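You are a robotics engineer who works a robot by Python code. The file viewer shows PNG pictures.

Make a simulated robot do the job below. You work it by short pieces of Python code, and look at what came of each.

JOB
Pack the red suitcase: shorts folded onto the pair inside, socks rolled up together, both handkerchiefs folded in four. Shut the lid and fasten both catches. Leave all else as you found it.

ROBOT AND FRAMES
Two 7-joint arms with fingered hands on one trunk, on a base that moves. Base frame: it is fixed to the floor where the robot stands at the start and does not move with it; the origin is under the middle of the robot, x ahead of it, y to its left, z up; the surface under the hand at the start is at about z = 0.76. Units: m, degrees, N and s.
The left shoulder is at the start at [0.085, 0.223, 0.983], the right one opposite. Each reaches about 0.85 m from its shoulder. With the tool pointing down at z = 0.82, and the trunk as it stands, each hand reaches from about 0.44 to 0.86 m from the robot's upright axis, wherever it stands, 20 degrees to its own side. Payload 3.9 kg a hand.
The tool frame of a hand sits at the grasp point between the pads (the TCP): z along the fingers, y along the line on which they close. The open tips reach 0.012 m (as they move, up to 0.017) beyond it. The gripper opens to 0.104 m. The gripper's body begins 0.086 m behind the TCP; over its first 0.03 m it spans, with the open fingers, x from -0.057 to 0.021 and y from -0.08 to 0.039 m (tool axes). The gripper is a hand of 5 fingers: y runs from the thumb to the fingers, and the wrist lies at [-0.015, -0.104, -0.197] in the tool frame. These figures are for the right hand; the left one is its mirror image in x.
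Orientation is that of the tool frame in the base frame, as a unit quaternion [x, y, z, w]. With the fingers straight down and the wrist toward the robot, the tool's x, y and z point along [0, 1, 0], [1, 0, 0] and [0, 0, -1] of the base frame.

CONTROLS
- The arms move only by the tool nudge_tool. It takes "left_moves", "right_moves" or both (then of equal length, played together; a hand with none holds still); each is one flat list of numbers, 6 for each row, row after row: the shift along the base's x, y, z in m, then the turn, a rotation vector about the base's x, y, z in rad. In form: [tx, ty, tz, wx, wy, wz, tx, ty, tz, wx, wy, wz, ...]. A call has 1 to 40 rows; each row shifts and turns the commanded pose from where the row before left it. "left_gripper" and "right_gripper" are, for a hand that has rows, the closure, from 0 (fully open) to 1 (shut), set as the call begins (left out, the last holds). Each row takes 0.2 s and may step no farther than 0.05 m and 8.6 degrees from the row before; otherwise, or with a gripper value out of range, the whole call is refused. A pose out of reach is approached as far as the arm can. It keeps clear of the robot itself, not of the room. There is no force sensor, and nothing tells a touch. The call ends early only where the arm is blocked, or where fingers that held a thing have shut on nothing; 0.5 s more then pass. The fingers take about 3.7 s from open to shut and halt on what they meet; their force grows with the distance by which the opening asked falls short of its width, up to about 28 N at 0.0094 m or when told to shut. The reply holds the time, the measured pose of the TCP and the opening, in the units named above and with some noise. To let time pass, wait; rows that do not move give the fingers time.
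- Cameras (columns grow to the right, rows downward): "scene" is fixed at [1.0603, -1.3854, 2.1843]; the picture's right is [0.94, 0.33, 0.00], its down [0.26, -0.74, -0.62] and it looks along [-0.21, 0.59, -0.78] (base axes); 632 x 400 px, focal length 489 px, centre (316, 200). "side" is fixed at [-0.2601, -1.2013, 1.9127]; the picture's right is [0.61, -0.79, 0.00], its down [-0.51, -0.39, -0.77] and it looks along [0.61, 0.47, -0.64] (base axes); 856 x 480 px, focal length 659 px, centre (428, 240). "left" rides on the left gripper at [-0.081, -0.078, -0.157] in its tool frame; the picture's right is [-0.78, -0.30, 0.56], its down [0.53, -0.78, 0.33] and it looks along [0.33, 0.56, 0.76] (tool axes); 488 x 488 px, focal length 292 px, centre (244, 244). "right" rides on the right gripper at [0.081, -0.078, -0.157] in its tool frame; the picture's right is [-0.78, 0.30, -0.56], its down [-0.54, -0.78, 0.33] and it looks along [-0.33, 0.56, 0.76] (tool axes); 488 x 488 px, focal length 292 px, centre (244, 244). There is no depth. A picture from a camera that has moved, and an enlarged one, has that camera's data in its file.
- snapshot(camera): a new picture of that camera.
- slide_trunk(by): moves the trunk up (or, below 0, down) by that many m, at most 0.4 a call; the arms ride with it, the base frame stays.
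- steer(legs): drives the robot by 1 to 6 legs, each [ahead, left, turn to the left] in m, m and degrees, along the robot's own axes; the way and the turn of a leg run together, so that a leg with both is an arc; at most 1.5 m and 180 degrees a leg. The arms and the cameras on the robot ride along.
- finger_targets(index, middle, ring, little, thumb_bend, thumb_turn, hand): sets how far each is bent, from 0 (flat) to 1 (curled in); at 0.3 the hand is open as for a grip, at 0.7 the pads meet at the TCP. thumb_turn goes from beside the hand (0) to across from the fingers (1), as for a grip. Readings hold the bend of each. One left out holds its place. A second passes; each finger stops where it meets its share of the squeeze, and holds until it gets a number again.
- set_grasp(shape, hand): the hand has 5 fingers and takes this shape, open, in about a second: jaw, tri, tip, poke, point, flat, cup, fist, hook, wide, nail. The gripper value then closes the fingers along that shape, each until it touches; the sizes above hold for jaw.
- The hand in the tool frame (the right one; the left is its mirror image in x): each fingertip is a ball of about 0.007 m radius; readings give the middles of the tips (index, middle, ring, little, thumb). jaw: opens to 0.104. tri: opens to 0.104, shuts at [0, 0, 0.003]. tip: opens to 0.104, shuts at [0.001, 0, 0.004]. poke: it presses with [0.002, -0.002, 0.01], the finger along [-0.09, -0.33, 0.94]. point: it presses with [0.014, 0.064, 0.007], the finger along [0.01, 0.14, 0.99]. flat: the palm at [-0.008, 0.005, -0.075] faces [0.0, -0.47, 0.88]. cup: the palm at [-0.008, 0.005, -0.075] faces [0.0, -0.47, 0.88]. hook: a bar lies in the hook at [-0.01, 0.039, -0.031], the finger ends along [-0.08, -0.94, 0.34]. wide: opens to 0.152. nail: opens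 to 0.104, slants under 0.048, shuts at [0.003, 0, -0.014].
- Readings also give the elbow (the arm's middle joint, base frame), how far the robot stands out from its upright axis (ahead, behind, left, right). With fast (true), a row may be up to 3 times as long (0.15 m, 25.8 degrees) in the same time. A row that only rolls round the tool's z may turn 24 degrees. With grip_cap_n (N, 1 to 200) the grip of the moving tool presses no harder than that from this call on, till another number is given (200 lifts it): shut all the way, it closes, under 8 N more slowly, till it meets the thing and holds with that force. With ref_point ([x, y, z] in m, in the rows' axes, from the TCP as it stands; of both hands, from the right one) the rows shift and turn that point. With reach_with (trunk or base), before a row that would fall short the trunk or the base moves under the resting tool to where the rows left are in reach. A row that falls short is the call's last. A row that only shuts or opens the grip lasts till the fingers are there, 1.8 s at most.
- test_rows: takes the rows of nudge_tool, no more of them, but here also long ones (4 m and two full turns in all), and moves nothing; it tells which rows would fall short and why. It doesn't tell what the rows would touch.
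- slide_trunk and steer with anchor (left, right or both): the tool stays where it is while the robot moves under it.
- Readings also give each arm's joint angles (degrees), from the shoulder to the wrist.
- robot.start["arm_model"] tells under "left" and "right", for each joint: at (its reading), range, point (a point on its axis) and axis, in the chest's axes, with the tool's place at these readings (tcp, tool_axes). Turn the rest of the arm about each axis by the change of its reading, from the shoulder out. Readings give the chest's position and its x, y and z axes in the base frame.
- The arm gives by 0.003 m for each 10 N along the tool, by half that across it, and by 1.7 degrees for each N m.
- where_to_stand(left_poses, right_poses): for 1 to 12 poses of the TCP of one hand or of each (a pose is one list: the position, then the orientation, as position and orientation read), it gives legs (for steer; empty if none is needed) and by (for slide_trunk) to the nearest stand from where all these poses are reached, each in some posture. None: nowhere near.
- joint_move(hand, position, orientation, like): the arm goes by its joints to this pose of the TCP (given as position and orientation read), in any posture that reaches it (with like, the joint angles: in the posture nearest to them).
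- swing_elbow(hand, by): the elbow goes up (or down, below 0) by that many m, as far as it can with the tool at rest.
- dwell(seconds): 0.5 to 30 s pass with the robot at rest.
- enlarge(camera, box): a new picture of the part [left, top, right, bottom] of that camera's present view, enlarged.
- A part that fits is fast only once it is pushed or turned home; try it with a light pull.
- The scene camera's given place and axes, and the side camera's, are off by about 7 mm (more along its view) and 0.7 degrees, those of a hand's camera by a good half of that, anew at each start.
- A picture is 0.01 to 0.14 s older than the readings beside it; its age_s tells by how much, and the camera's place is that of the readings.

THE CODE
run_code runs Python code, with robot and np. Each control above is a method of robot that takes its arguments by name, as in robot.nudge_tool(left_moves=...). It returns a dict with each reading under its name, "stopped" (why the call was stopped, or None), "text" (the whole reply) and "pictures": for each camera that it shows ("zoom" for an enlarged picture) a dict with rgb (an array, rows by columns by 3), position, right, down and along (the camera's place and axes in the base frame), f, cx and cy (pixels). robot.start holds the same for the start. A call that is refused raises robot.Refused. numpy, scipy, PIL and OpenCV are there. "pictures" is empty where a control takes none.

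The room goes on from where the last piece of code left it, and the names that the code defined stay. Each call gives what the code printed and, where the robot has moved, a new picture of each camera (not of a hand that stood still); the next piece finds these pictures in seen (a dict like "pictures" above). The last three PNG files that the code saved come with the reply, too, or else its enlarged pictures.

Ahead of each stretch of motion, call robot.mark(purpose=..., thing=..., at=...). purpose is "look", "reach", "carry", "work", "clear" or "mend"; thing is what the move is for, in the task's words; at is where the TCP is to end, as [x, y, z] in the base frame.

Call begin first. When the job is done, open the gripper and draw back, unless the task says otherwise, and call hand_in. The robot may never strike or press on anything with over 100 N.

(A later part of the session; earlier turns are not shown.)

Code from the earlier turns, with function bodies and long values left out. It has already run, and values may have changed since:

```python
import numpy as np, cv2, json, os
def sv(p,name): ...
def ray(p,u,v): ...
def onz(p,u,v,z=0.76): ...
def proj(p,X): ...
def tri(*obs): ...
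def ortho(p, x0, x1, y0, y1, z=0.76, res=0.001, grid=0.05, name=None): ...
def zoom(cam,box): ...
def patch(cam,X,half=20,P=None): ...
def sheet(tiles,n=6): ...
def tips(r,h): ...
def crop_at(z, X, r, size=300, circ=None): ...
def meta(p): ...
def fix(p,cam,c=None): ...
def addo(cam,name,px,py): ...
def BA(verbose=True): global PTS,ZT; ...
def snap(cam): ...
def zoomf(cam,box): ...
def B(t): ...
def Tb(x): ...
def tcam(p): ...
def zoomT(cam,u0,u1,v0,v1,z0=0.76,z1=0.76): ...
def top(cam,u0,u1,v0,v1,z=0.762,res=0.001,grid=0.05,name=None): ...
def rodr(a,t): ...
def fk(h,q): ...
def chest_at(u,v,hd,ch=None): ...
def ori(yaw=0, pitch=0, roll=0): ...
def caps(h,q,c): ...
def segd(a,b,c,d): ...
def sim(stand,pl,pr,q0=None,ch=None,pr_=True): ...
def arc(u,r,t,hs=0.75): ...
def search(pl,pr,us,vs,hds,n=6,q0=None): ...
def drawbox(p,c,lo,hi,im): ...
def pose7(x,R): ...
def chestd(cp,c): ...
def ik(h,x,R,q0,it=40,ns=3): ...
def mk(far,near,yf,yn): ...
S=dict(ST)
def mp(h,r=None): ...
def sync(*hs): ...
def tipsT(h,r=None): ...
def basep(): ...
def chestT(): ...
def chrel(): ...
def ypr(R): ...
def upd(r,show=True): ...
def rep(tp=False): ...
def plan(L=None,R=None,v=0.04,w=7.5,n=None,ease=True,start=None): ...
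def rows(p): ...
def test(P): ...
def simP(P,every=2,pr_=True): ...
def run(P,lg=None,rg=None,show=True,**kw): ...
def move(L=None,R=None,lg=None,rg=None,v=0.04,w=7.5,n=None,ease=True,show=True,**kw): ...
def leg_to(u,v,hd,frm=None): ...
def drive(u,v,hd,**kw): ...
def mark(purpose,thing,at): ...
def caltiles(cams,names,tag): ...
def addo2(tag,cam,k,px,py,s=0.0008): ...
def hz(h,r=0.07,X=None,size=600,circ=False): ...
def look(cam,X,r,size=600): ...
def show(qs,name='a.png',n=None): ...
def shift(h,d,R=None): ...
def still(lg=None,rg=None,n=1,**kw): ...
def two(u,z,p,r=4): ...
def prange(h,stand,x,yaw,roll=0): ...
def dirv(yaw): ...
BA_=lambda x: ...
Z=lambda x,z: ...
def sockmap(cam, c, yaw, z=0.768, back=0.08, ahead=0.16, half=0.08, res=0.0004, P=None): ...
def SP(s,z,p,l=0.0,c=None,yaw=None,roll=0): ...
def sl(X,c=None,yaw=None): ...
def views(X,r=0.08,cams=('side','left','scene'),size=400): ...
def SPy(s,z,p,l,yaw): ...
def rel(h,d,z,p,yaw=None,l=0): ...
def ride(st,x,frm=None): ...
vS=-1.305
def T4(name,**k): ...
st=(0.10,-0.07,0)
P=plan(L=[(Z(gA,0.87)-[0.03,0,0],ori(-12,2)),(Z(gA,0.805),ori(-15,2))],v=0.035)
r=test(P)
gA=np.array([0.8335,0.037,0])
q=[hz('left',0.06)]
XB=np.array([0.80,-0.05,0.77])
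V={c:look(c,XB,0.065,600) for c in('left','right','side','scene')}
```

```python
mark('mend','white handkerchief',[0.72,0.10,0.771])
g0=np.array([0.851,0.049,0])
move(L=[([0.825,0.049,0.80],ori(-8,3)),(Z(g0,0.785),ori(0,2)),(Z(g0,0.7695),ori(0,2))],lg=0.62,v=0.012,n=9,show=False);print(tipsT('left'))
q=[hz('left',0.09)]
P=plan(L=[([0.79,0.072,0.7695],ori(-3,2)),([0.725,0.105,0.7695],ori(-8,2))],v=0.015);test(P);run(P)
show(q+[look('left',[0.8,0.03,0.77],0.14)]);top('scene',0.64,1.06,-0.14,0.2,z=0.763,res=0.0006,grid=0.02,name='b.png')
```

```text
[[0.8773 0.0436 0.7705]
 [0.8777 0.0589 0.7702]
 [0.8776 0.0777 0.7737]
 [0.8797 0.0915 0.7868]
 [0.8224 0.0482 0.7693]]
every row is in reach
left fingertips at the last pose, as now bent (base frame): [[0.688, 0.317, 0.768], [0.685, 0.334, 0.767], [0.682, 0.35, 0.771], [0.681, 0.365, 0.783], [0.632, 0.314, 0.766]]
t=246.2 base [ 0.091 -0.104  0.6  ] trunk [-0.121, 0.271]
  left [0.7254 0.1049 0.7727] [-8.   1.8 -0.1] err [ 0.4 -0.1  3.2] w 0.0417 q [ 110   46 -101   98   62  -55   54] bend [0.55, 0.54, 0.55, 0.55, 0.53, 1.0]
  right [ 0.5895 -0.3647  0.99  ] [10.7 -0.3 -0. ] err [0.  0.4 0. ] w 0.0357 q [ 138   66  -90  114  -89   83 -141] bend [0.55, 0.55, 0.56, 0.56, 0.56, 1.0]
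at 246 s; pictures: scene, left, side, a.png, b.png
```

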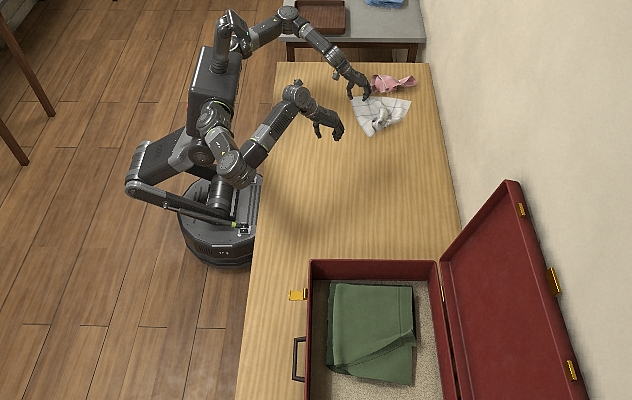

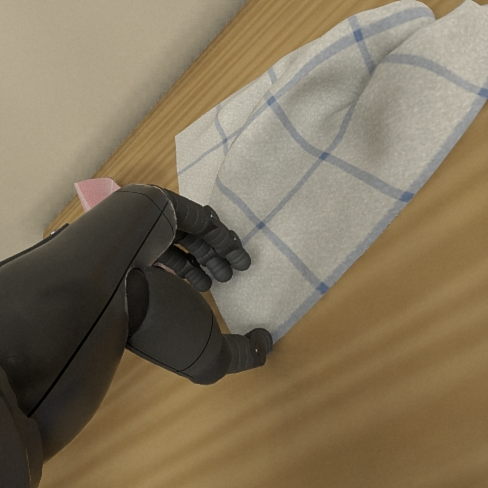

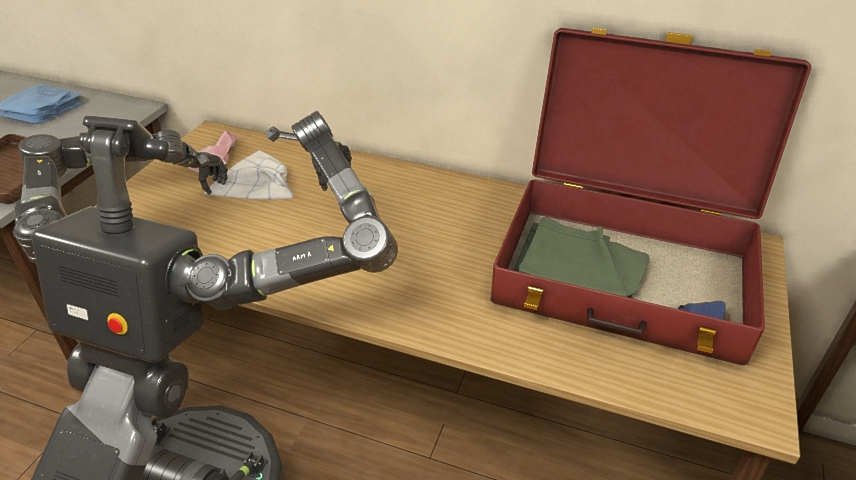

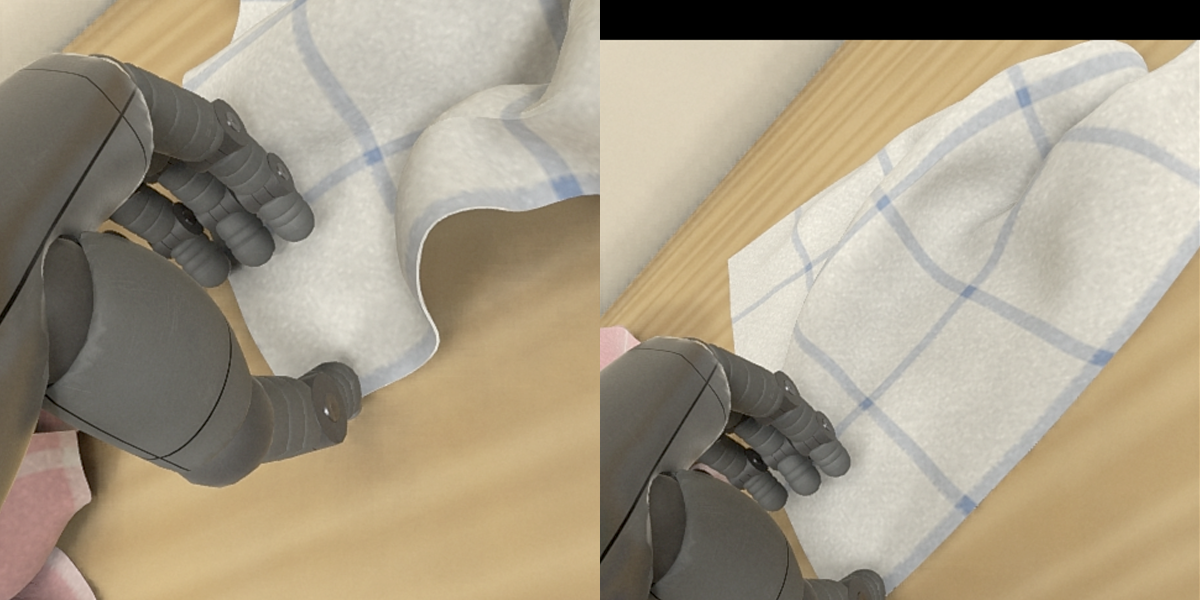

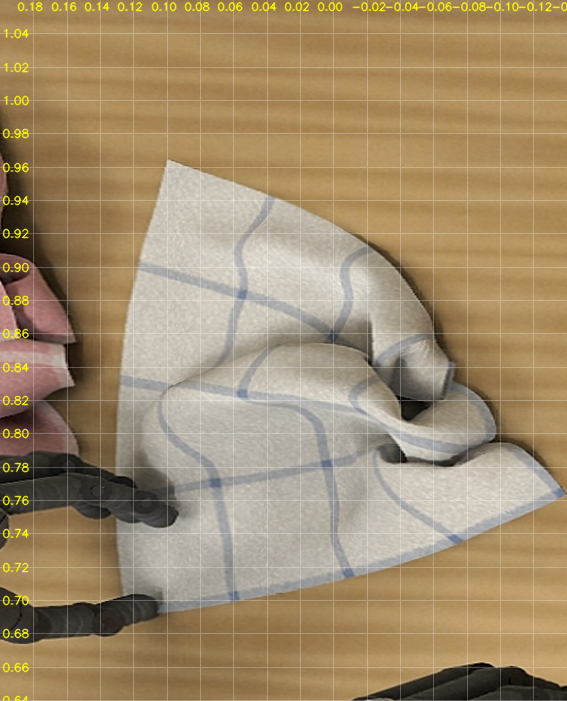

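```python
def thumb_pose(X,yaw,pitch,h,w=None):
    # TCP pose that puts the thumb tip's centre at X
    w=S[h+'_grip_width'] if w is None else w
    R=ori(yaw,pitch);return (np.array(X,float)-R@np.array([0,-(w/2+0.0085),0.0035]),R)
mark('reach','white handkerchief',[0.78,-0.11,0.775])
P=plan(R=[([0.69,-0.23,0.90],ori(18,6)),thumb_pose([0.767,-0.118,0.80],25,14,'right',0.024)],v=0.04)
r=test(P);print(simP(P,pr_=False))
if r['text'].startswith('every'):
    run(P,rg=0.77);XB=np.array([0.78,-0.11,0.765])
    V={c:look(c,XB,0.07,500) for c in('right','side','scene')};show(list(V.values()))
    ortho(tcam(snap('right')),0.70,0.90,-0.18,0.02,z=0.762,res=0.0004,grid=0.02,name='b.png')
```

```text
every row is in reach
right fingertips at the last pose, as now bent (base frame): [[0.796, 0.153, 0.811], [0.808, 0.141, 0.811], [0.818, 0.128, 0.815], [0.828, 0.116, 0.827], [0.762, 0.114, 0.799]]
[np.float64(6.087135364436908e-12), np.float64(0.06662047761531262), np.float64(0.2223618952265146)]
t=249.6 base [ 0.092 -0.104  0.6  ] trunk [-0.121, 0.271]
  left [0.7252 0.1057 0.7726] [-8.   1.8 -0.3] err [0.2 0.7 3.1] w 0.0402 q [ 111   46 -101   98   63  -56   54] bend [0.55, 0.54, 0.55, 0.55, 0.55, 1.0]
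  right [ 0.7845 -0.1102  0.8082] [25.  14.1 -0.1] err [ 0.2 -0.2 -0.2] w 0.024 q [ 109   25  -98   84 -124   45 -127] bend [0.61, 0.6, 0.61, 0.61, 0.61, 1.0]
at 250 s; pictures: scene, right, side, a.png, b.png
```

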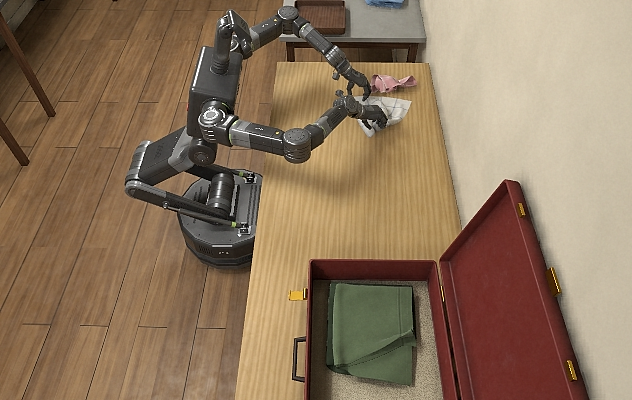

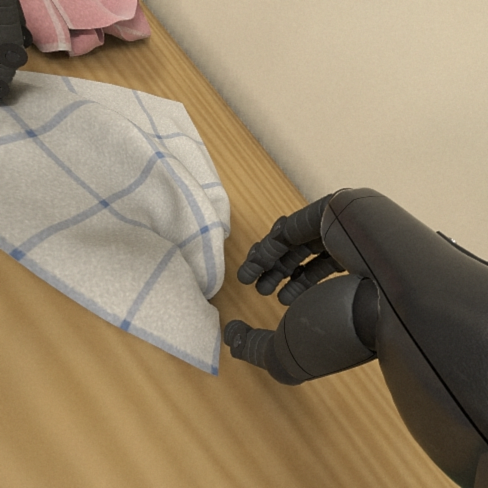

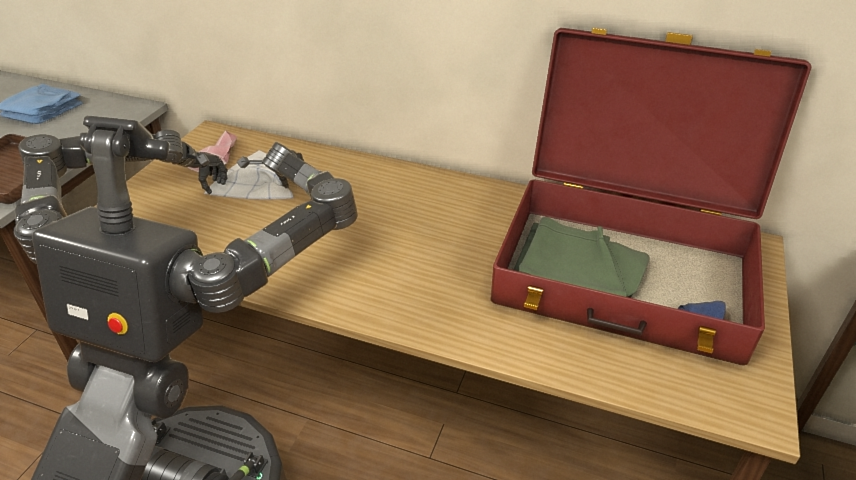

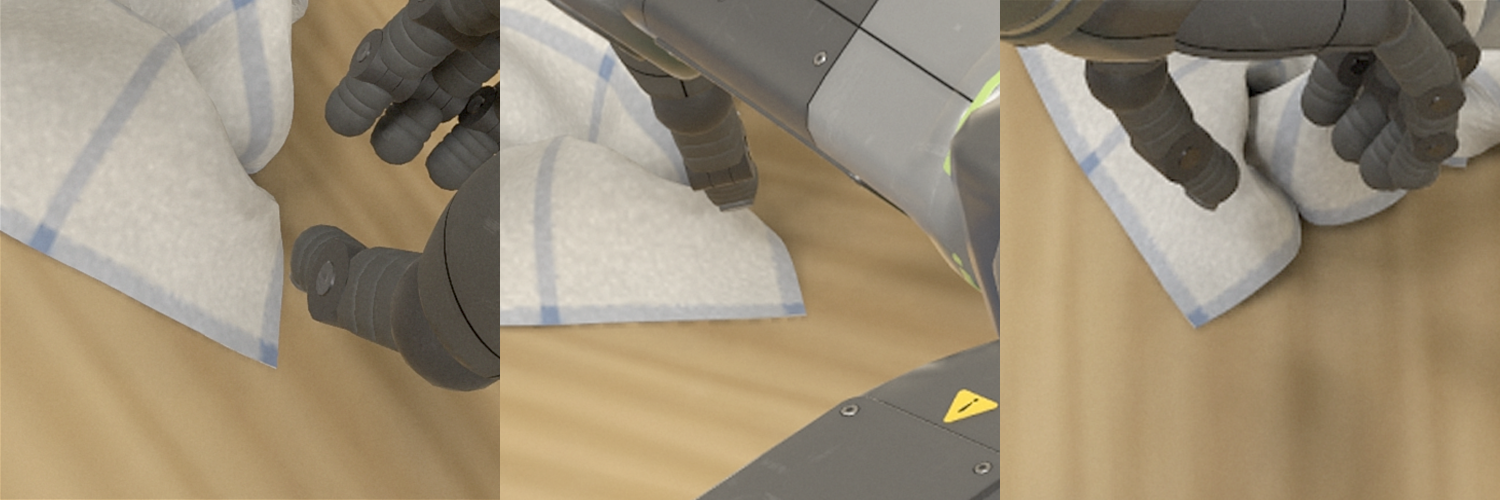

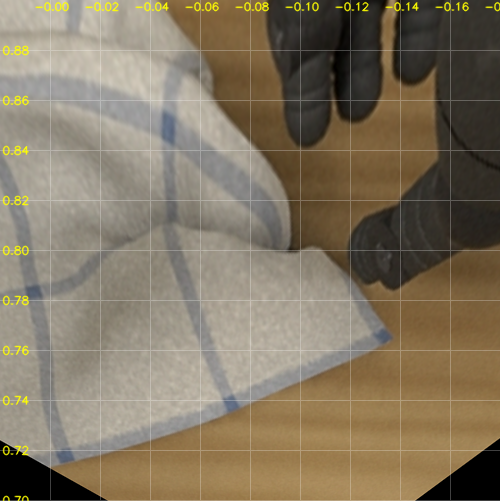

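```python
rep(True)
a=top('side',0.45,1.1,-0.3,0.4,res=0.001)
b=top('scene',0.45,1.1,-0.3,0.4,res=0.001)
show([a,b],'a.png')
show([snap('left'),snap('right')],'b.png')
show([snap('side'),snap('scene')],'c.png')
```

```text
t=249.6 base [ 0.092 -0.104  0.6  ] trunk [-0.121, 0.271]
  left [0.7252 0.1057 0.7726] [-8.   1.8 -0.3] err [0.2 0.7 3.1] w 0.0402 q [ 111   46 -101   98   63  -56   54] bend [0.55, 0.54, 0.55, 0.55, 0.55, 1.0]
[[0.7507 0.0967 0.7698]
 [0.7533 0.1118 0.7696]
 [0.7558 0.1303 0.7731]
 [0.7598 0.1438 0.7861]
 [0.6991 0.1096 0.7688]]
  right [ 0.7845 -0.1102  0.8082] [25.  14.1 -0.1] err [ 0.2 -0.2 -0.2] w 0.024 q [ 109   25  -98   84 -124   45 -127] bend [0.61, 0.6, 0.61, 0.61, 0.61, 1.0]
[[ 0.7993 -0.0964  0.8092]
 [ 0.8073 -0.1116  0.8088]
 [ 0.8126 -0.1273  0.8128]
 [ 0.8183 -0.1414  0.8246]
 [ 0.7669 -0.1189  0.8   ]]
Traceback (most recent call last):
  File "code82", line 6, in <module>
    show([snap('side'),snap('scene')],'c.png')
    ~~~~^^^^^^^^^^^^^^^^^^^^^^^^^^^^^^^^^^^^^^
  File "code18", line 14, in show
    def show(qs,name='a.png',n=None): Image.fromarray(sheet([q['rgb'] if isinstance(q,dict) else q for q in qs],n or len(qs))).save(name)
                                                      ~~~~~^^^^^^^^^^^^^^^^^^^^^^^^^^^^^^^^^^^^^^^^^^^^^^^^^^^^^^^^^^^^^^^^^^
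  File "code5", line 29, in sheet
    return np.vstack([np.hstack(t[i:i+n]) for i in range(0,len(t),n)])
                      ~~~~~~~~~^^^^^^^^^^
ValueError: all the input array dimensions except for the concatenation axis must match exactly, but along dimension 0, the array at index 0 has size 480 and the array at index 1 has size 400
at 250 s; pictures: a.png, b.png
```

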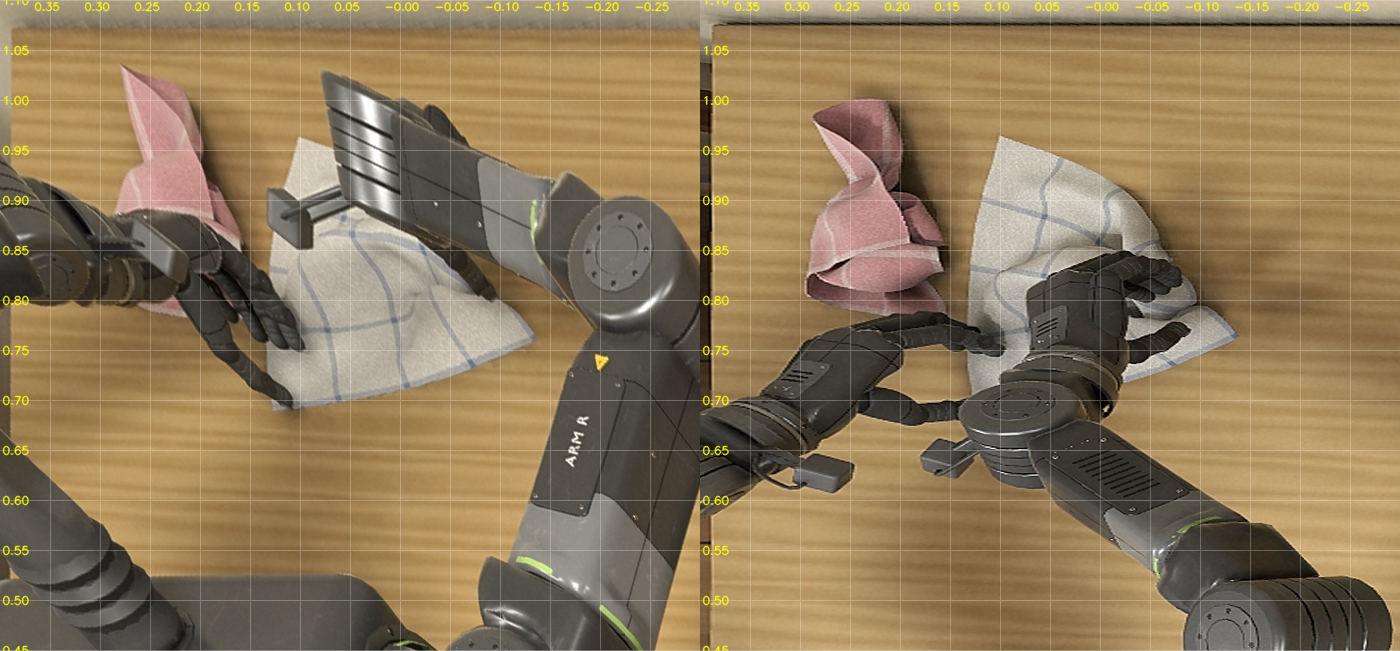

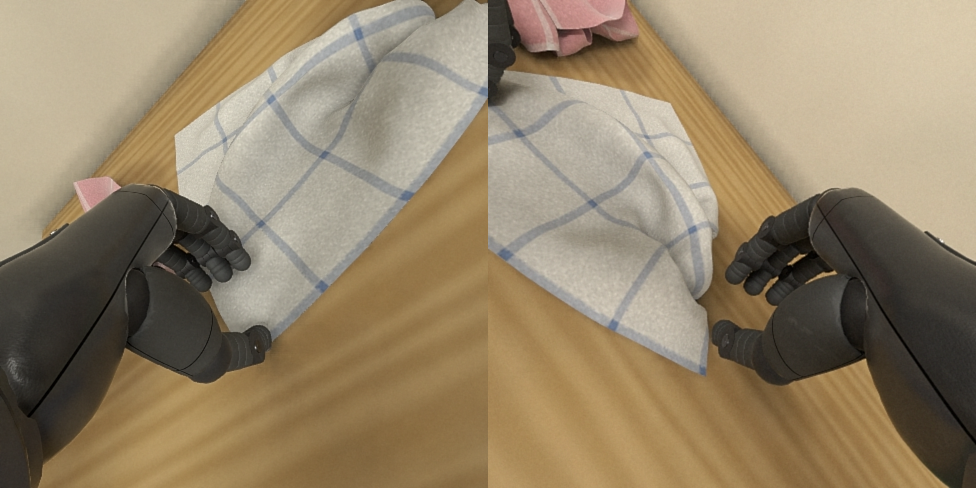

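```python
pr=thumb_pose((0.767,-0.116,0.766),25,16,'right')
mark('reach','white handkerchief corner',pr[0])
move(R=[pr],v=0.015)
print(tipsT('right'))
lt=tipsT('left')[4]
L=[thumb_pose((0.655,0.095,0.7658),-8,8,'left'),thumb_pose((0.59,0.075,0.7658),-8,10,'left')]
R=[thumb_pose((0.69,-0.139,0.766),20,16,'right'),thumb_pose((0.595,-0.162,0.766),15,14,'right')]
P=plan(L,R,v=0.02)
print(test(P)['text'][:200]);print(simP(P,pr_=False))
show([hz('right',0.08),look('side',(0.767,-0.116,0.766),0.08)],'a.png')
```

```text
t=250.8 base [ 0.092 -0.104  0.6  ] trunk [-0.121, 0.271]
  left [0.7252 0.1059 0.7724] [-8.   1.8 -0.1] err [0.2 0.9 2.9] w 0.0411 q [ 111   46 -101   98   62  -55   54] bend [0.55, 0.54, 0.55, 0.55, 0.53, 1.0]
  right [ 0.784  -0.108   0.7779] [24.9 16.1 -0.1] err [0.  0.1 2.9] w 0.0243 q [ 105   25  -99   85 -132   43 -122] bend [0.61, 0.6, 0.61, 0.61, 0.6, 1.0]
[[ 0.7988 -0.0942  0.7796]
 [ 0.8069 -0.1094  0.7792]
 [ 0.812  -0.1252  0.7832]
 [ 0.8173 -0.1395  0.7949]
 [ 0.7686 -0.115   0.7703]]
every row is in reach
left fingertips at the last pose, as now bent (base frame): [[0.596, 0.252, 0.776], [0.593, 0.269, 0.775], [0.589, 0.286, 0.779], [0.587, 0.299, 0.791], [0.542, 0.249, 0.768]]
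right fingertips at the last pose, as now bent (base frame): [[0.646, 0.05, 0.775], [0.656, 0.036, 0.775], [0.663, 0.022, 0.779], [0.67, 0.008, 0.791], [0.618, 0.025, 0.767]]
every row is in reach
left fingertips at the last pose, as now bent (base frame): [[0.596, 0.252, 0.776], [0.593, 0.269, 0.775], [0.589, 0.286, 0.779], [0.587, 0.299, 0.791], [0.542, 0.249, 0.768]]
ri
[np.float64(3.346091732569452e-07), np.float64(0.05968639628683059), np.float64(0.1802236501479336)]
at 251 s; pictures: scene, right, side, a.png
```

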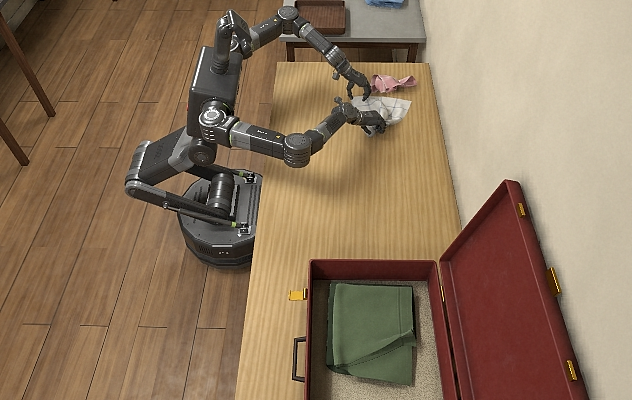

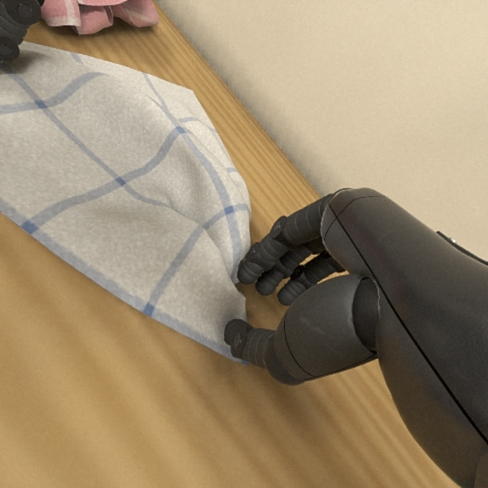

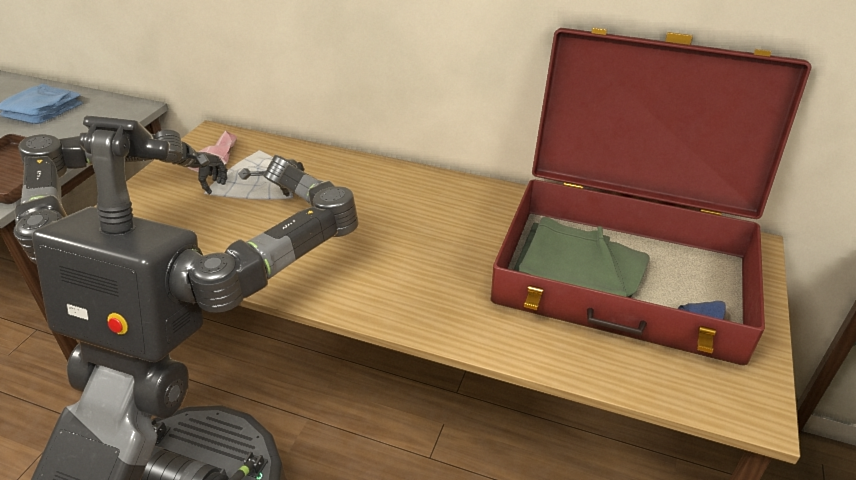

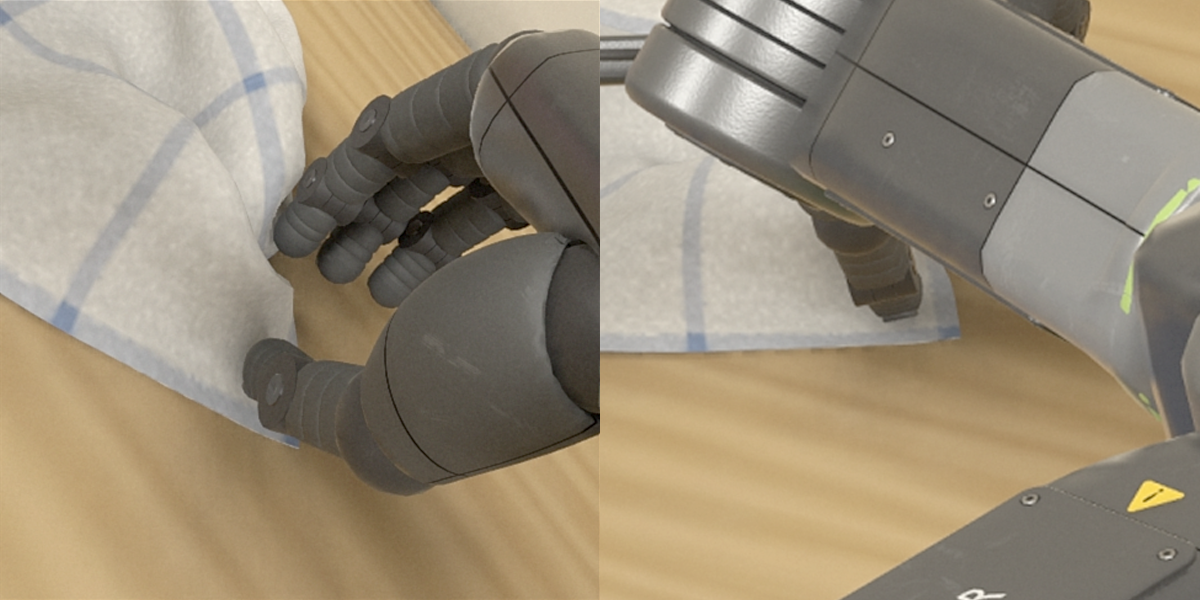

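```python
mark('work','white handkerchief (spread flat)',R[-1][0])
run(P)
a=top('side',0.45,1.1,-0.3,0.4,res=0.001)
b=top('scene',0.45,1.1,-0.3,0.4,res=0.001)
show([a,b],'a.png')
```

```text
t=253.2 base [ 0.092 -0.104  0.6  ] trunk [-0.121, 0.271]
  left [0.6188 0.0722 0.7768] [-7.8 10.1 -0. ] err [1.1 1.  2.5] w 0.0408 q [ 108   55 -100  128   40  -66   78] bend [0.55, 0.54, 0.55, 0.55, 0.54, 1.0]
  right [ 0.6144 -0.1568  0.7774] [15.  14.4  0.2] err [0.8 0.2 3. ] w 0.0264 q [ 103   40  -98  127 -148   73  -95] bend [0.61, 0.6, 0.61, 0.61, 0.59, 1.0]
at 253 s; pictures: scene, right, left, side, a.png
```

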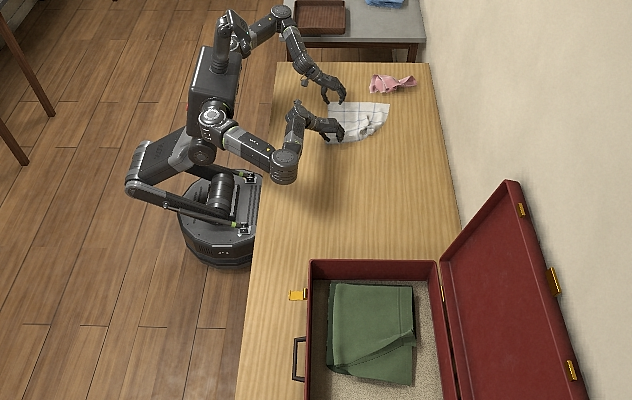

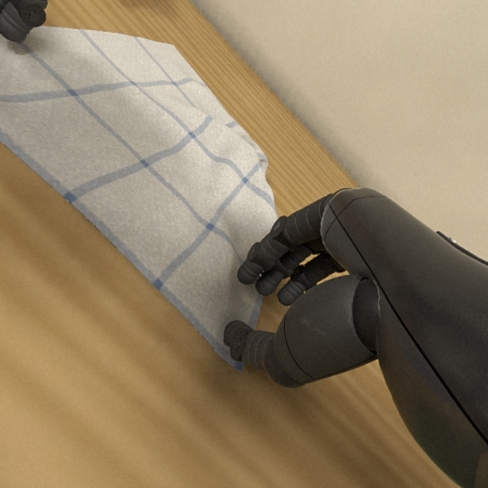

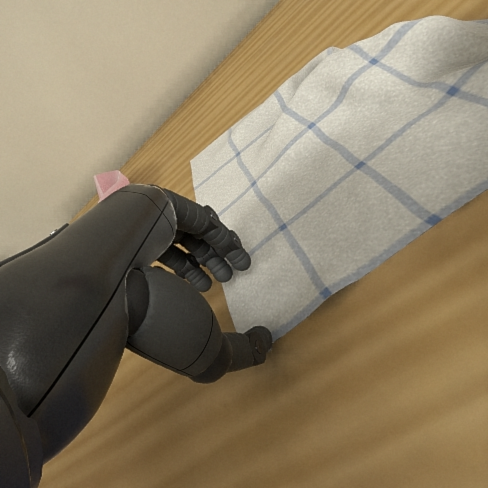

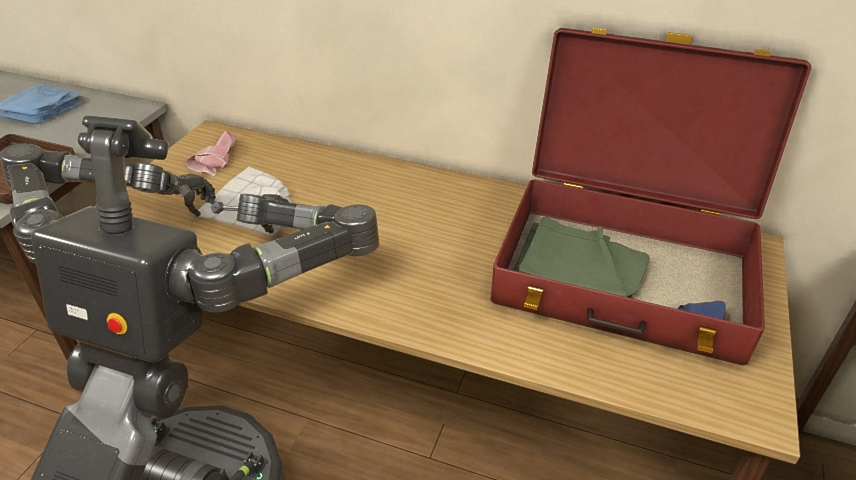

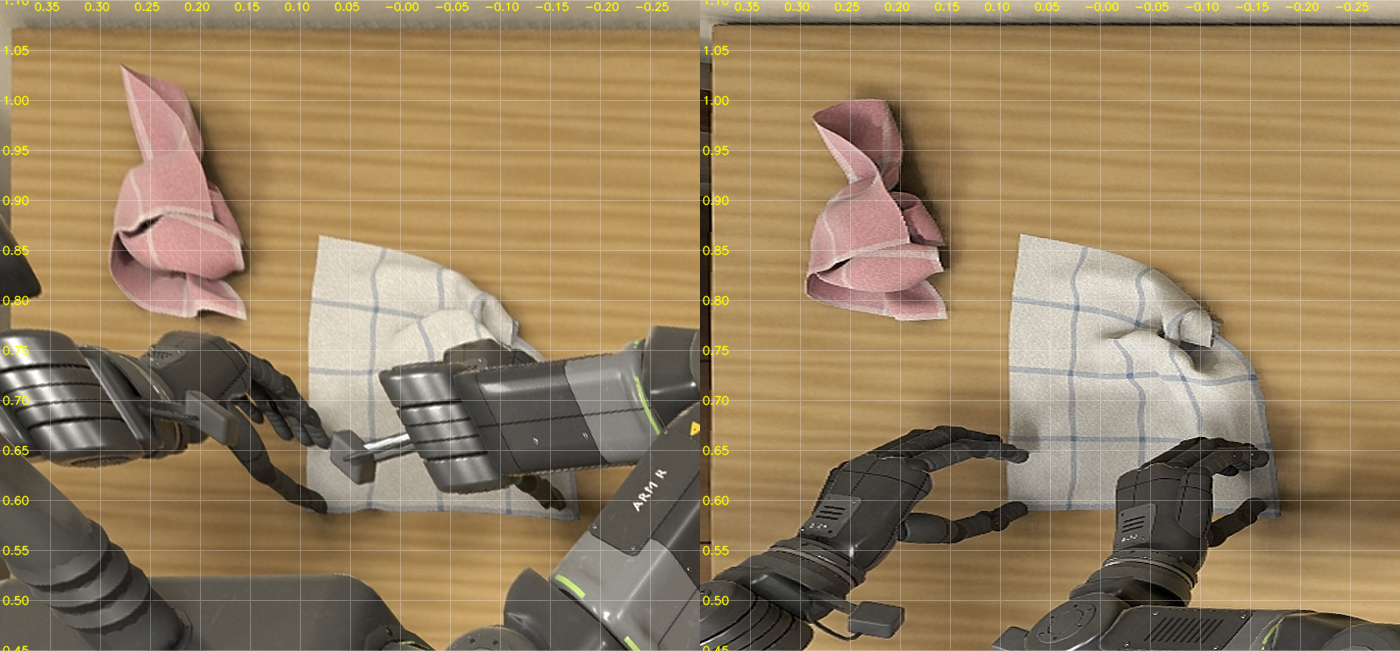

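```python
X=(0.765,-0.09,0.77)
show([look(c,X,0.085,600) for c in('side','scene','right','left')],'a.png',2)
```

```text
at 253 s; pictures: a.png
```

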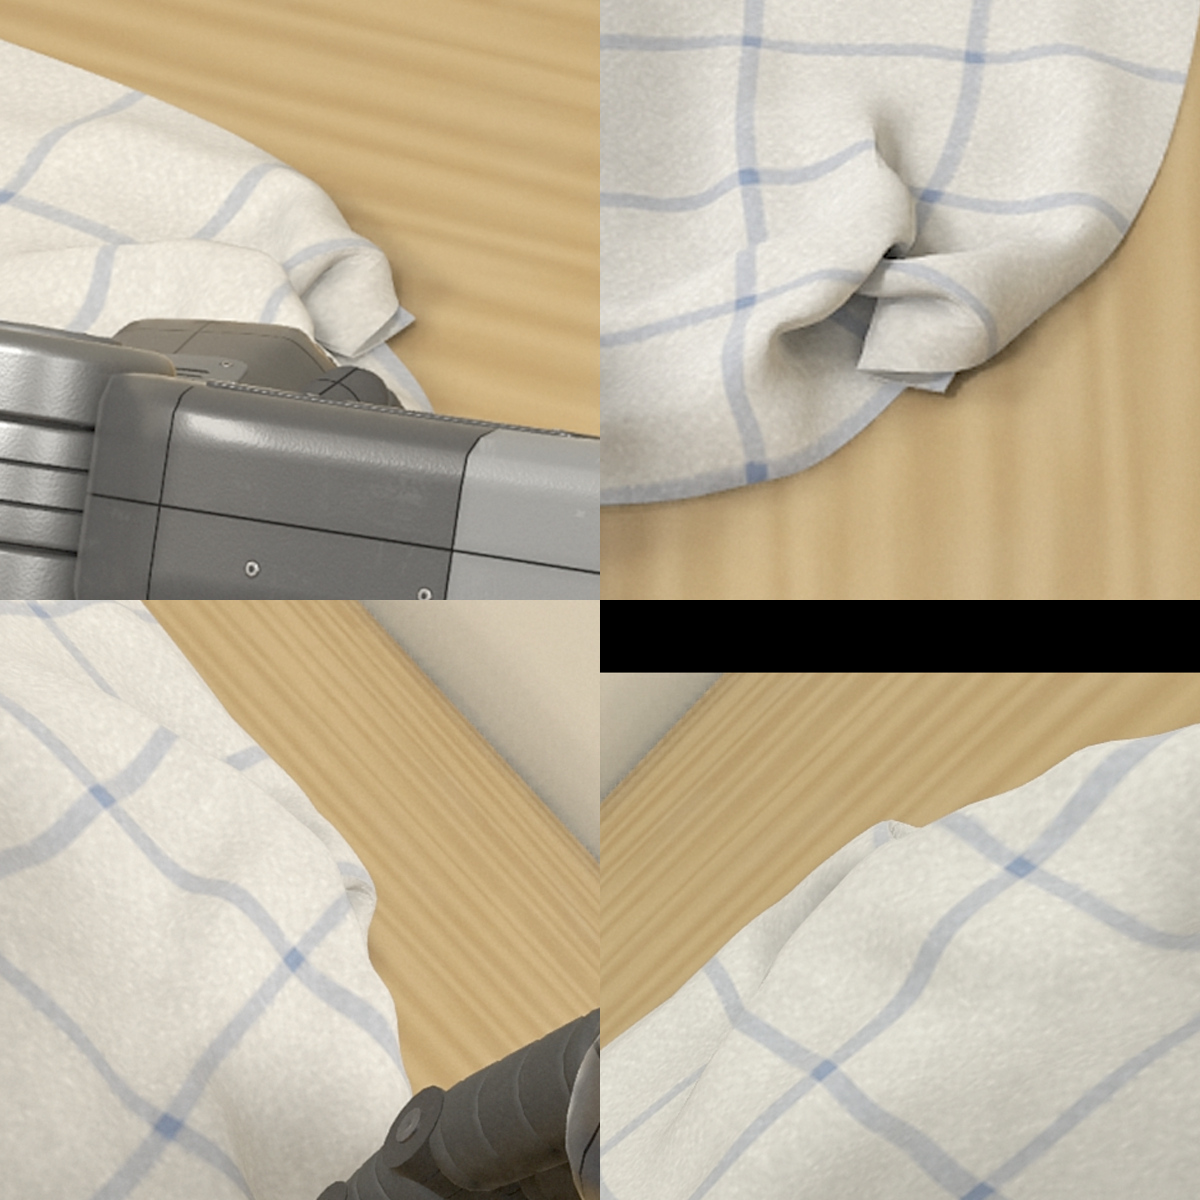

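```python
X=(0.765,-0.09,0.77)
ps=look('side',X,0.085,600);pc=look('scene',X,0.085,600)
for n,a,b in [('foldpt',(347,358),(258,368)),('tip',(415,320),(350,393)),('e2',(400,306),(355,374)),('mid far',(275,170),(528,230)),('34 line top',(345,243),(350,285)),('x1',(137,245),(330,196)),('x2',(283,275),(260,272))]:
    print(n,tri((ps,*a),(pc,*b)))
a=top('side',0.68,0.88,-0.2,0.0,z=0.775,res=0.0003,grid=0.02)
b=top('scene',0.68,0.88,-0.2,0.0,z=0.775,res=0.0003,grid=0.02)
show([a,b],'a.png')
```

```text
foldpt (array([ 0.7527, -0.111 ,  0.7633]), [4.0278001964274815e-05, 4.0278001964234334e-05])
tip (array([ 0.7785, -0.118 ,  0.7608]), [0.0001179989624019621, 0.00011799896240206222])
e2 (array([ 0.78  , -0.1128,  0.7633]), [0.00020878243305035105, 0.00020878243305037732])
mid far (array([ 0.8343, -0.0411,  0.7566]), [0.0024265794341600715, 0.002426579434160186])
34 line top (array([ 0.7775, -0.0993,  0.7839]), [0.00028891356685829513, 0.0002889135668585885])
x1 (array([ 0.7775, -0.0313,  0.7625]), [0.004297999278842687, 0.004297999278842614])
x2 (array([ 0.7525, -0.0954,  0.7869]), [0.0011960703731540541, 0.0011960703731539407])
at 253 s; pictures: a.png
```

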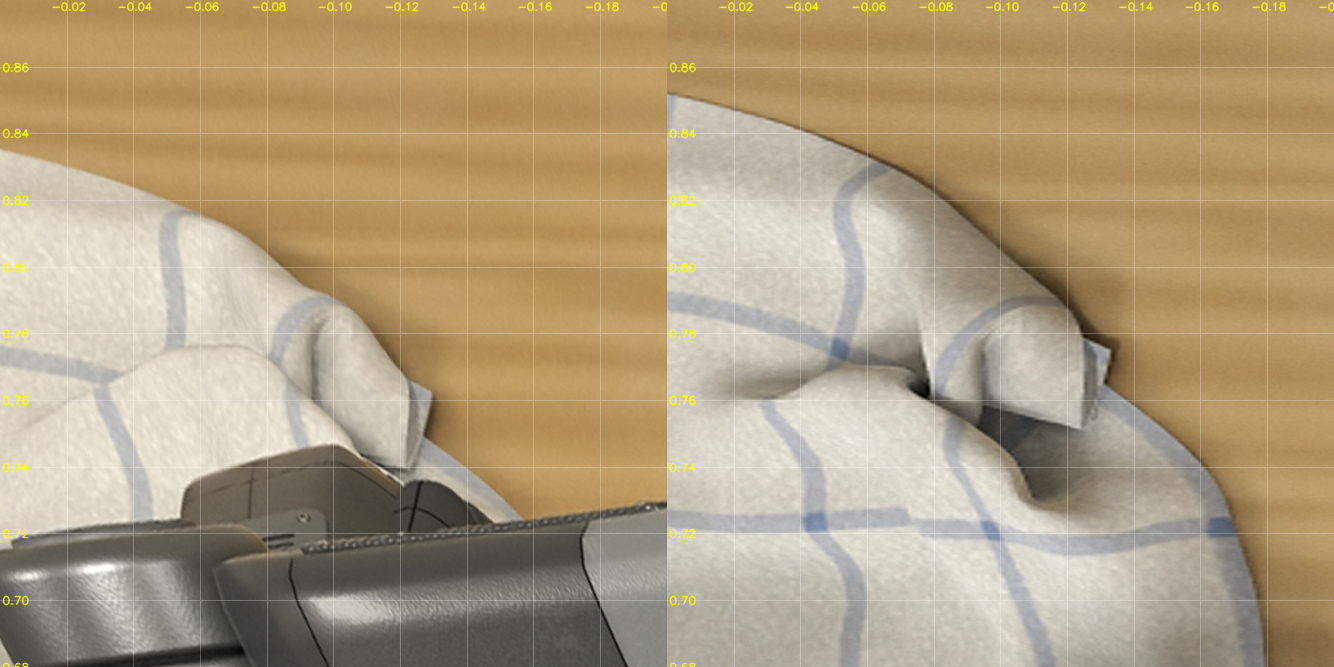

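```python
tp=lambda x,y=10,p=16:thumb_pose(x,y,p,'right')
W=[tp((0.61,-0.16,0.795)),tp((0.70,-0.125,0.815)),tp((0.778,-0.094,0.80)),tp((0.786,-0.092,0.7665))]
mark('reach','white handkerchief pleat',W[-1][0])
P=plan(R=W,v=0.035);print(test(P)['text'][:30],simP(P,pr_=False))
run(P)
q1=look('scene',(0.79,-0.09,0.77),0.1,500)
W=[tp((0.836,-0.114,0.7665))]
mark('work','white handkerchief (spread flat)',W[-1][0])
move(R=W,v=0.015)
X=(0.80,-0.10,0.77)
show([q1]+[look(c,X,0.1,500) for c in('scene','side','right')],'a.png',2)
```

```text
every row is in reach
right fingertips at the last pose, as now bent (base frame): [[0.81, 0.172, 0.777], [0.818, 0.157, 0.777], [0.824, 0.142, 0.781], [0.83, 0.127, 0.793], [0.778, 0.149, 0.768]]
every row is in reach
right fi [np.float64(1.9295006616626454e-07), np.float64(0.04547589786399624), np.float64(0.17948107293380444)]
t=255.6 base [ 0.091 -0.104  0.6  ] trunk [-0.121, 0.271]
  left [0.6182 0.0724 0.7769] [-7.7 10.  -0.1] err [0.4 1.3 2.6] w 0.0417 q [ 108   55 -100  128   40  -66   78] bend [0.55, 0.54, 0.55, 0.55, 0.54, 1.0]
  right [ 0.8057 -0.0884  0.779 ] [ 9.9 16.1 -0.2] err [0.1 0.2 3.2] w 0.0231 q [ 102   16  -95   78 -141   57 -109] bend [0.61, 0.6, 0.61, 0.61, 0.61, 1.0]
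t=257.1 base [ 0.092 -0.104  0.6  ] trunk [-0.121, 0.271]
  left [0.6181 0.0721 0.7772] [-7.7 10.  -0.1] err [0.4 1.  2.9] w 0.0402 q [ 108   55 -100  128   40  -66   78] bend [0.55, 0.54, 0.55, 0.55, 0.55, 1.0]
  right [ 0.8539 -0.1099  0.7789] [ 9.9 15.9 -0.1] err [-0.2  0.9  3.5] w 0.0243 q [ 102   14  -95   65 -135   49 -119] bend [0.61, 0.6, 0.61, 0.61, 0.6, 1.0]
at 257 s; pictures: scene, right, side, a.png
```

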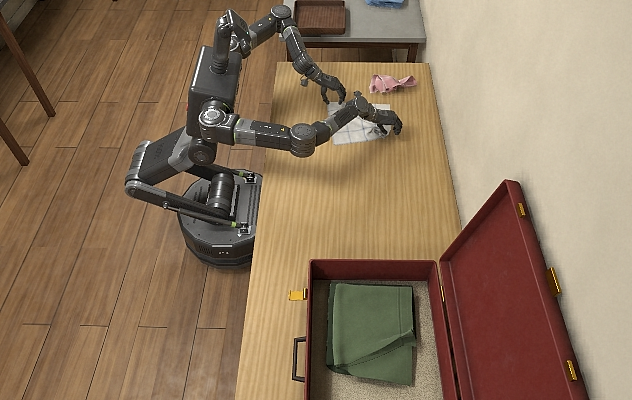

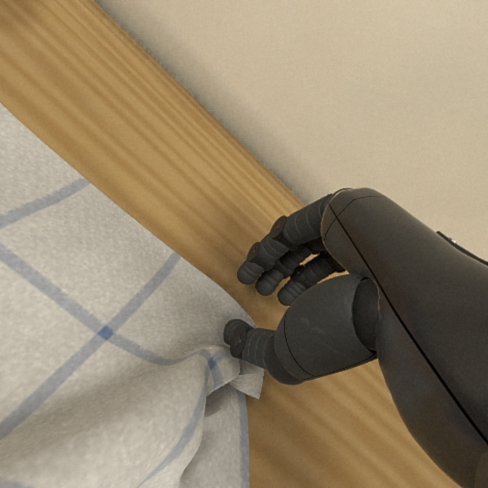

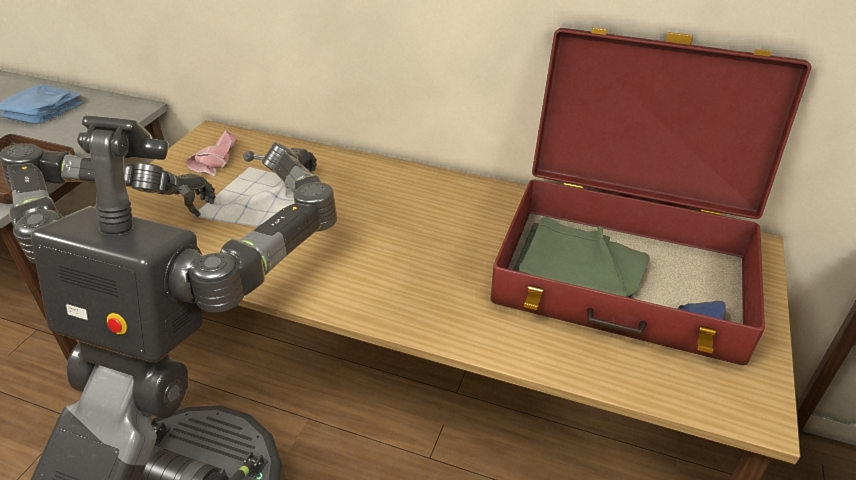

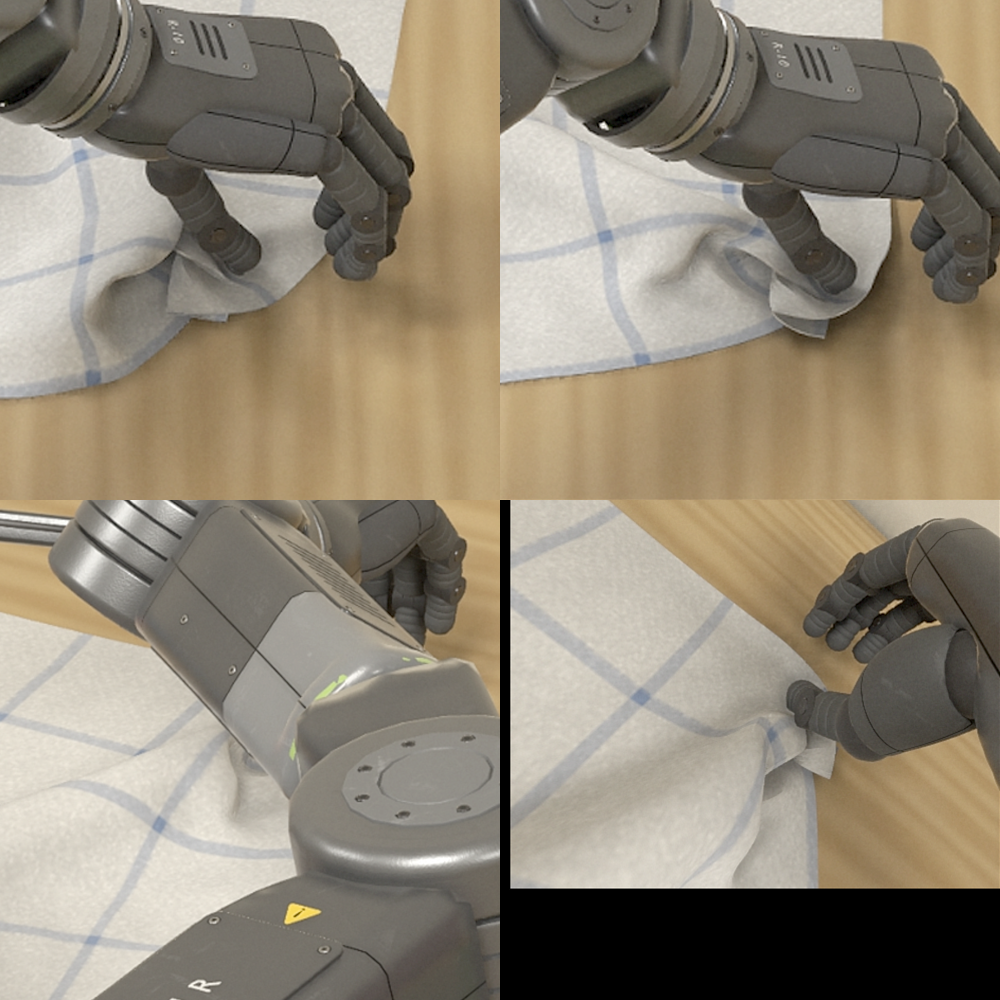

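```python
W=[tp((0.838,-0.118,0.79)),(np.array([0.76,-0.14,0.835]),ori(8,8))]
mark('clear','white handkerchief',W[-1][0])
move(R=W,v=0.03)
X=(0.81,-0.11,0.77)
show([look(c,X,0.09,500) for c in('scene','side','right','left')],'a.png',2)
a=top('side',0.5,0.95,-0.3,0.2,res=0.0008)
b=top('scene',0.5,0.95,-0.3,0.2,res=0.0008)
show([a,b],'b.png')
```

```text
t=259.0 base [ 0.091 -0.104  0.6  ] trunk [-0.121, 0.271]
  left [0.6179 0.0719 0.7773] [-7.8  9.9 -0.2] err [0.2 0.8 3. ] w 0.0396 q [ 108   55 -100  128   40  -66   78] bend [0.55, 0.54, 0.55, 0.55, 0.56, 1.0]
  right [ 0.7594 -0.1401  0.8351] [8.  8.3 0.1] err [-0.6 -0.1  0.1] w 0.0231 q [ 110   26  -92   90 -126   67 -114] bend [0.61, 0.6, 0.61, 0.61, 0.61, 1.0]
at 259 s; pictures: scene, right, side, a.png, b.png
```

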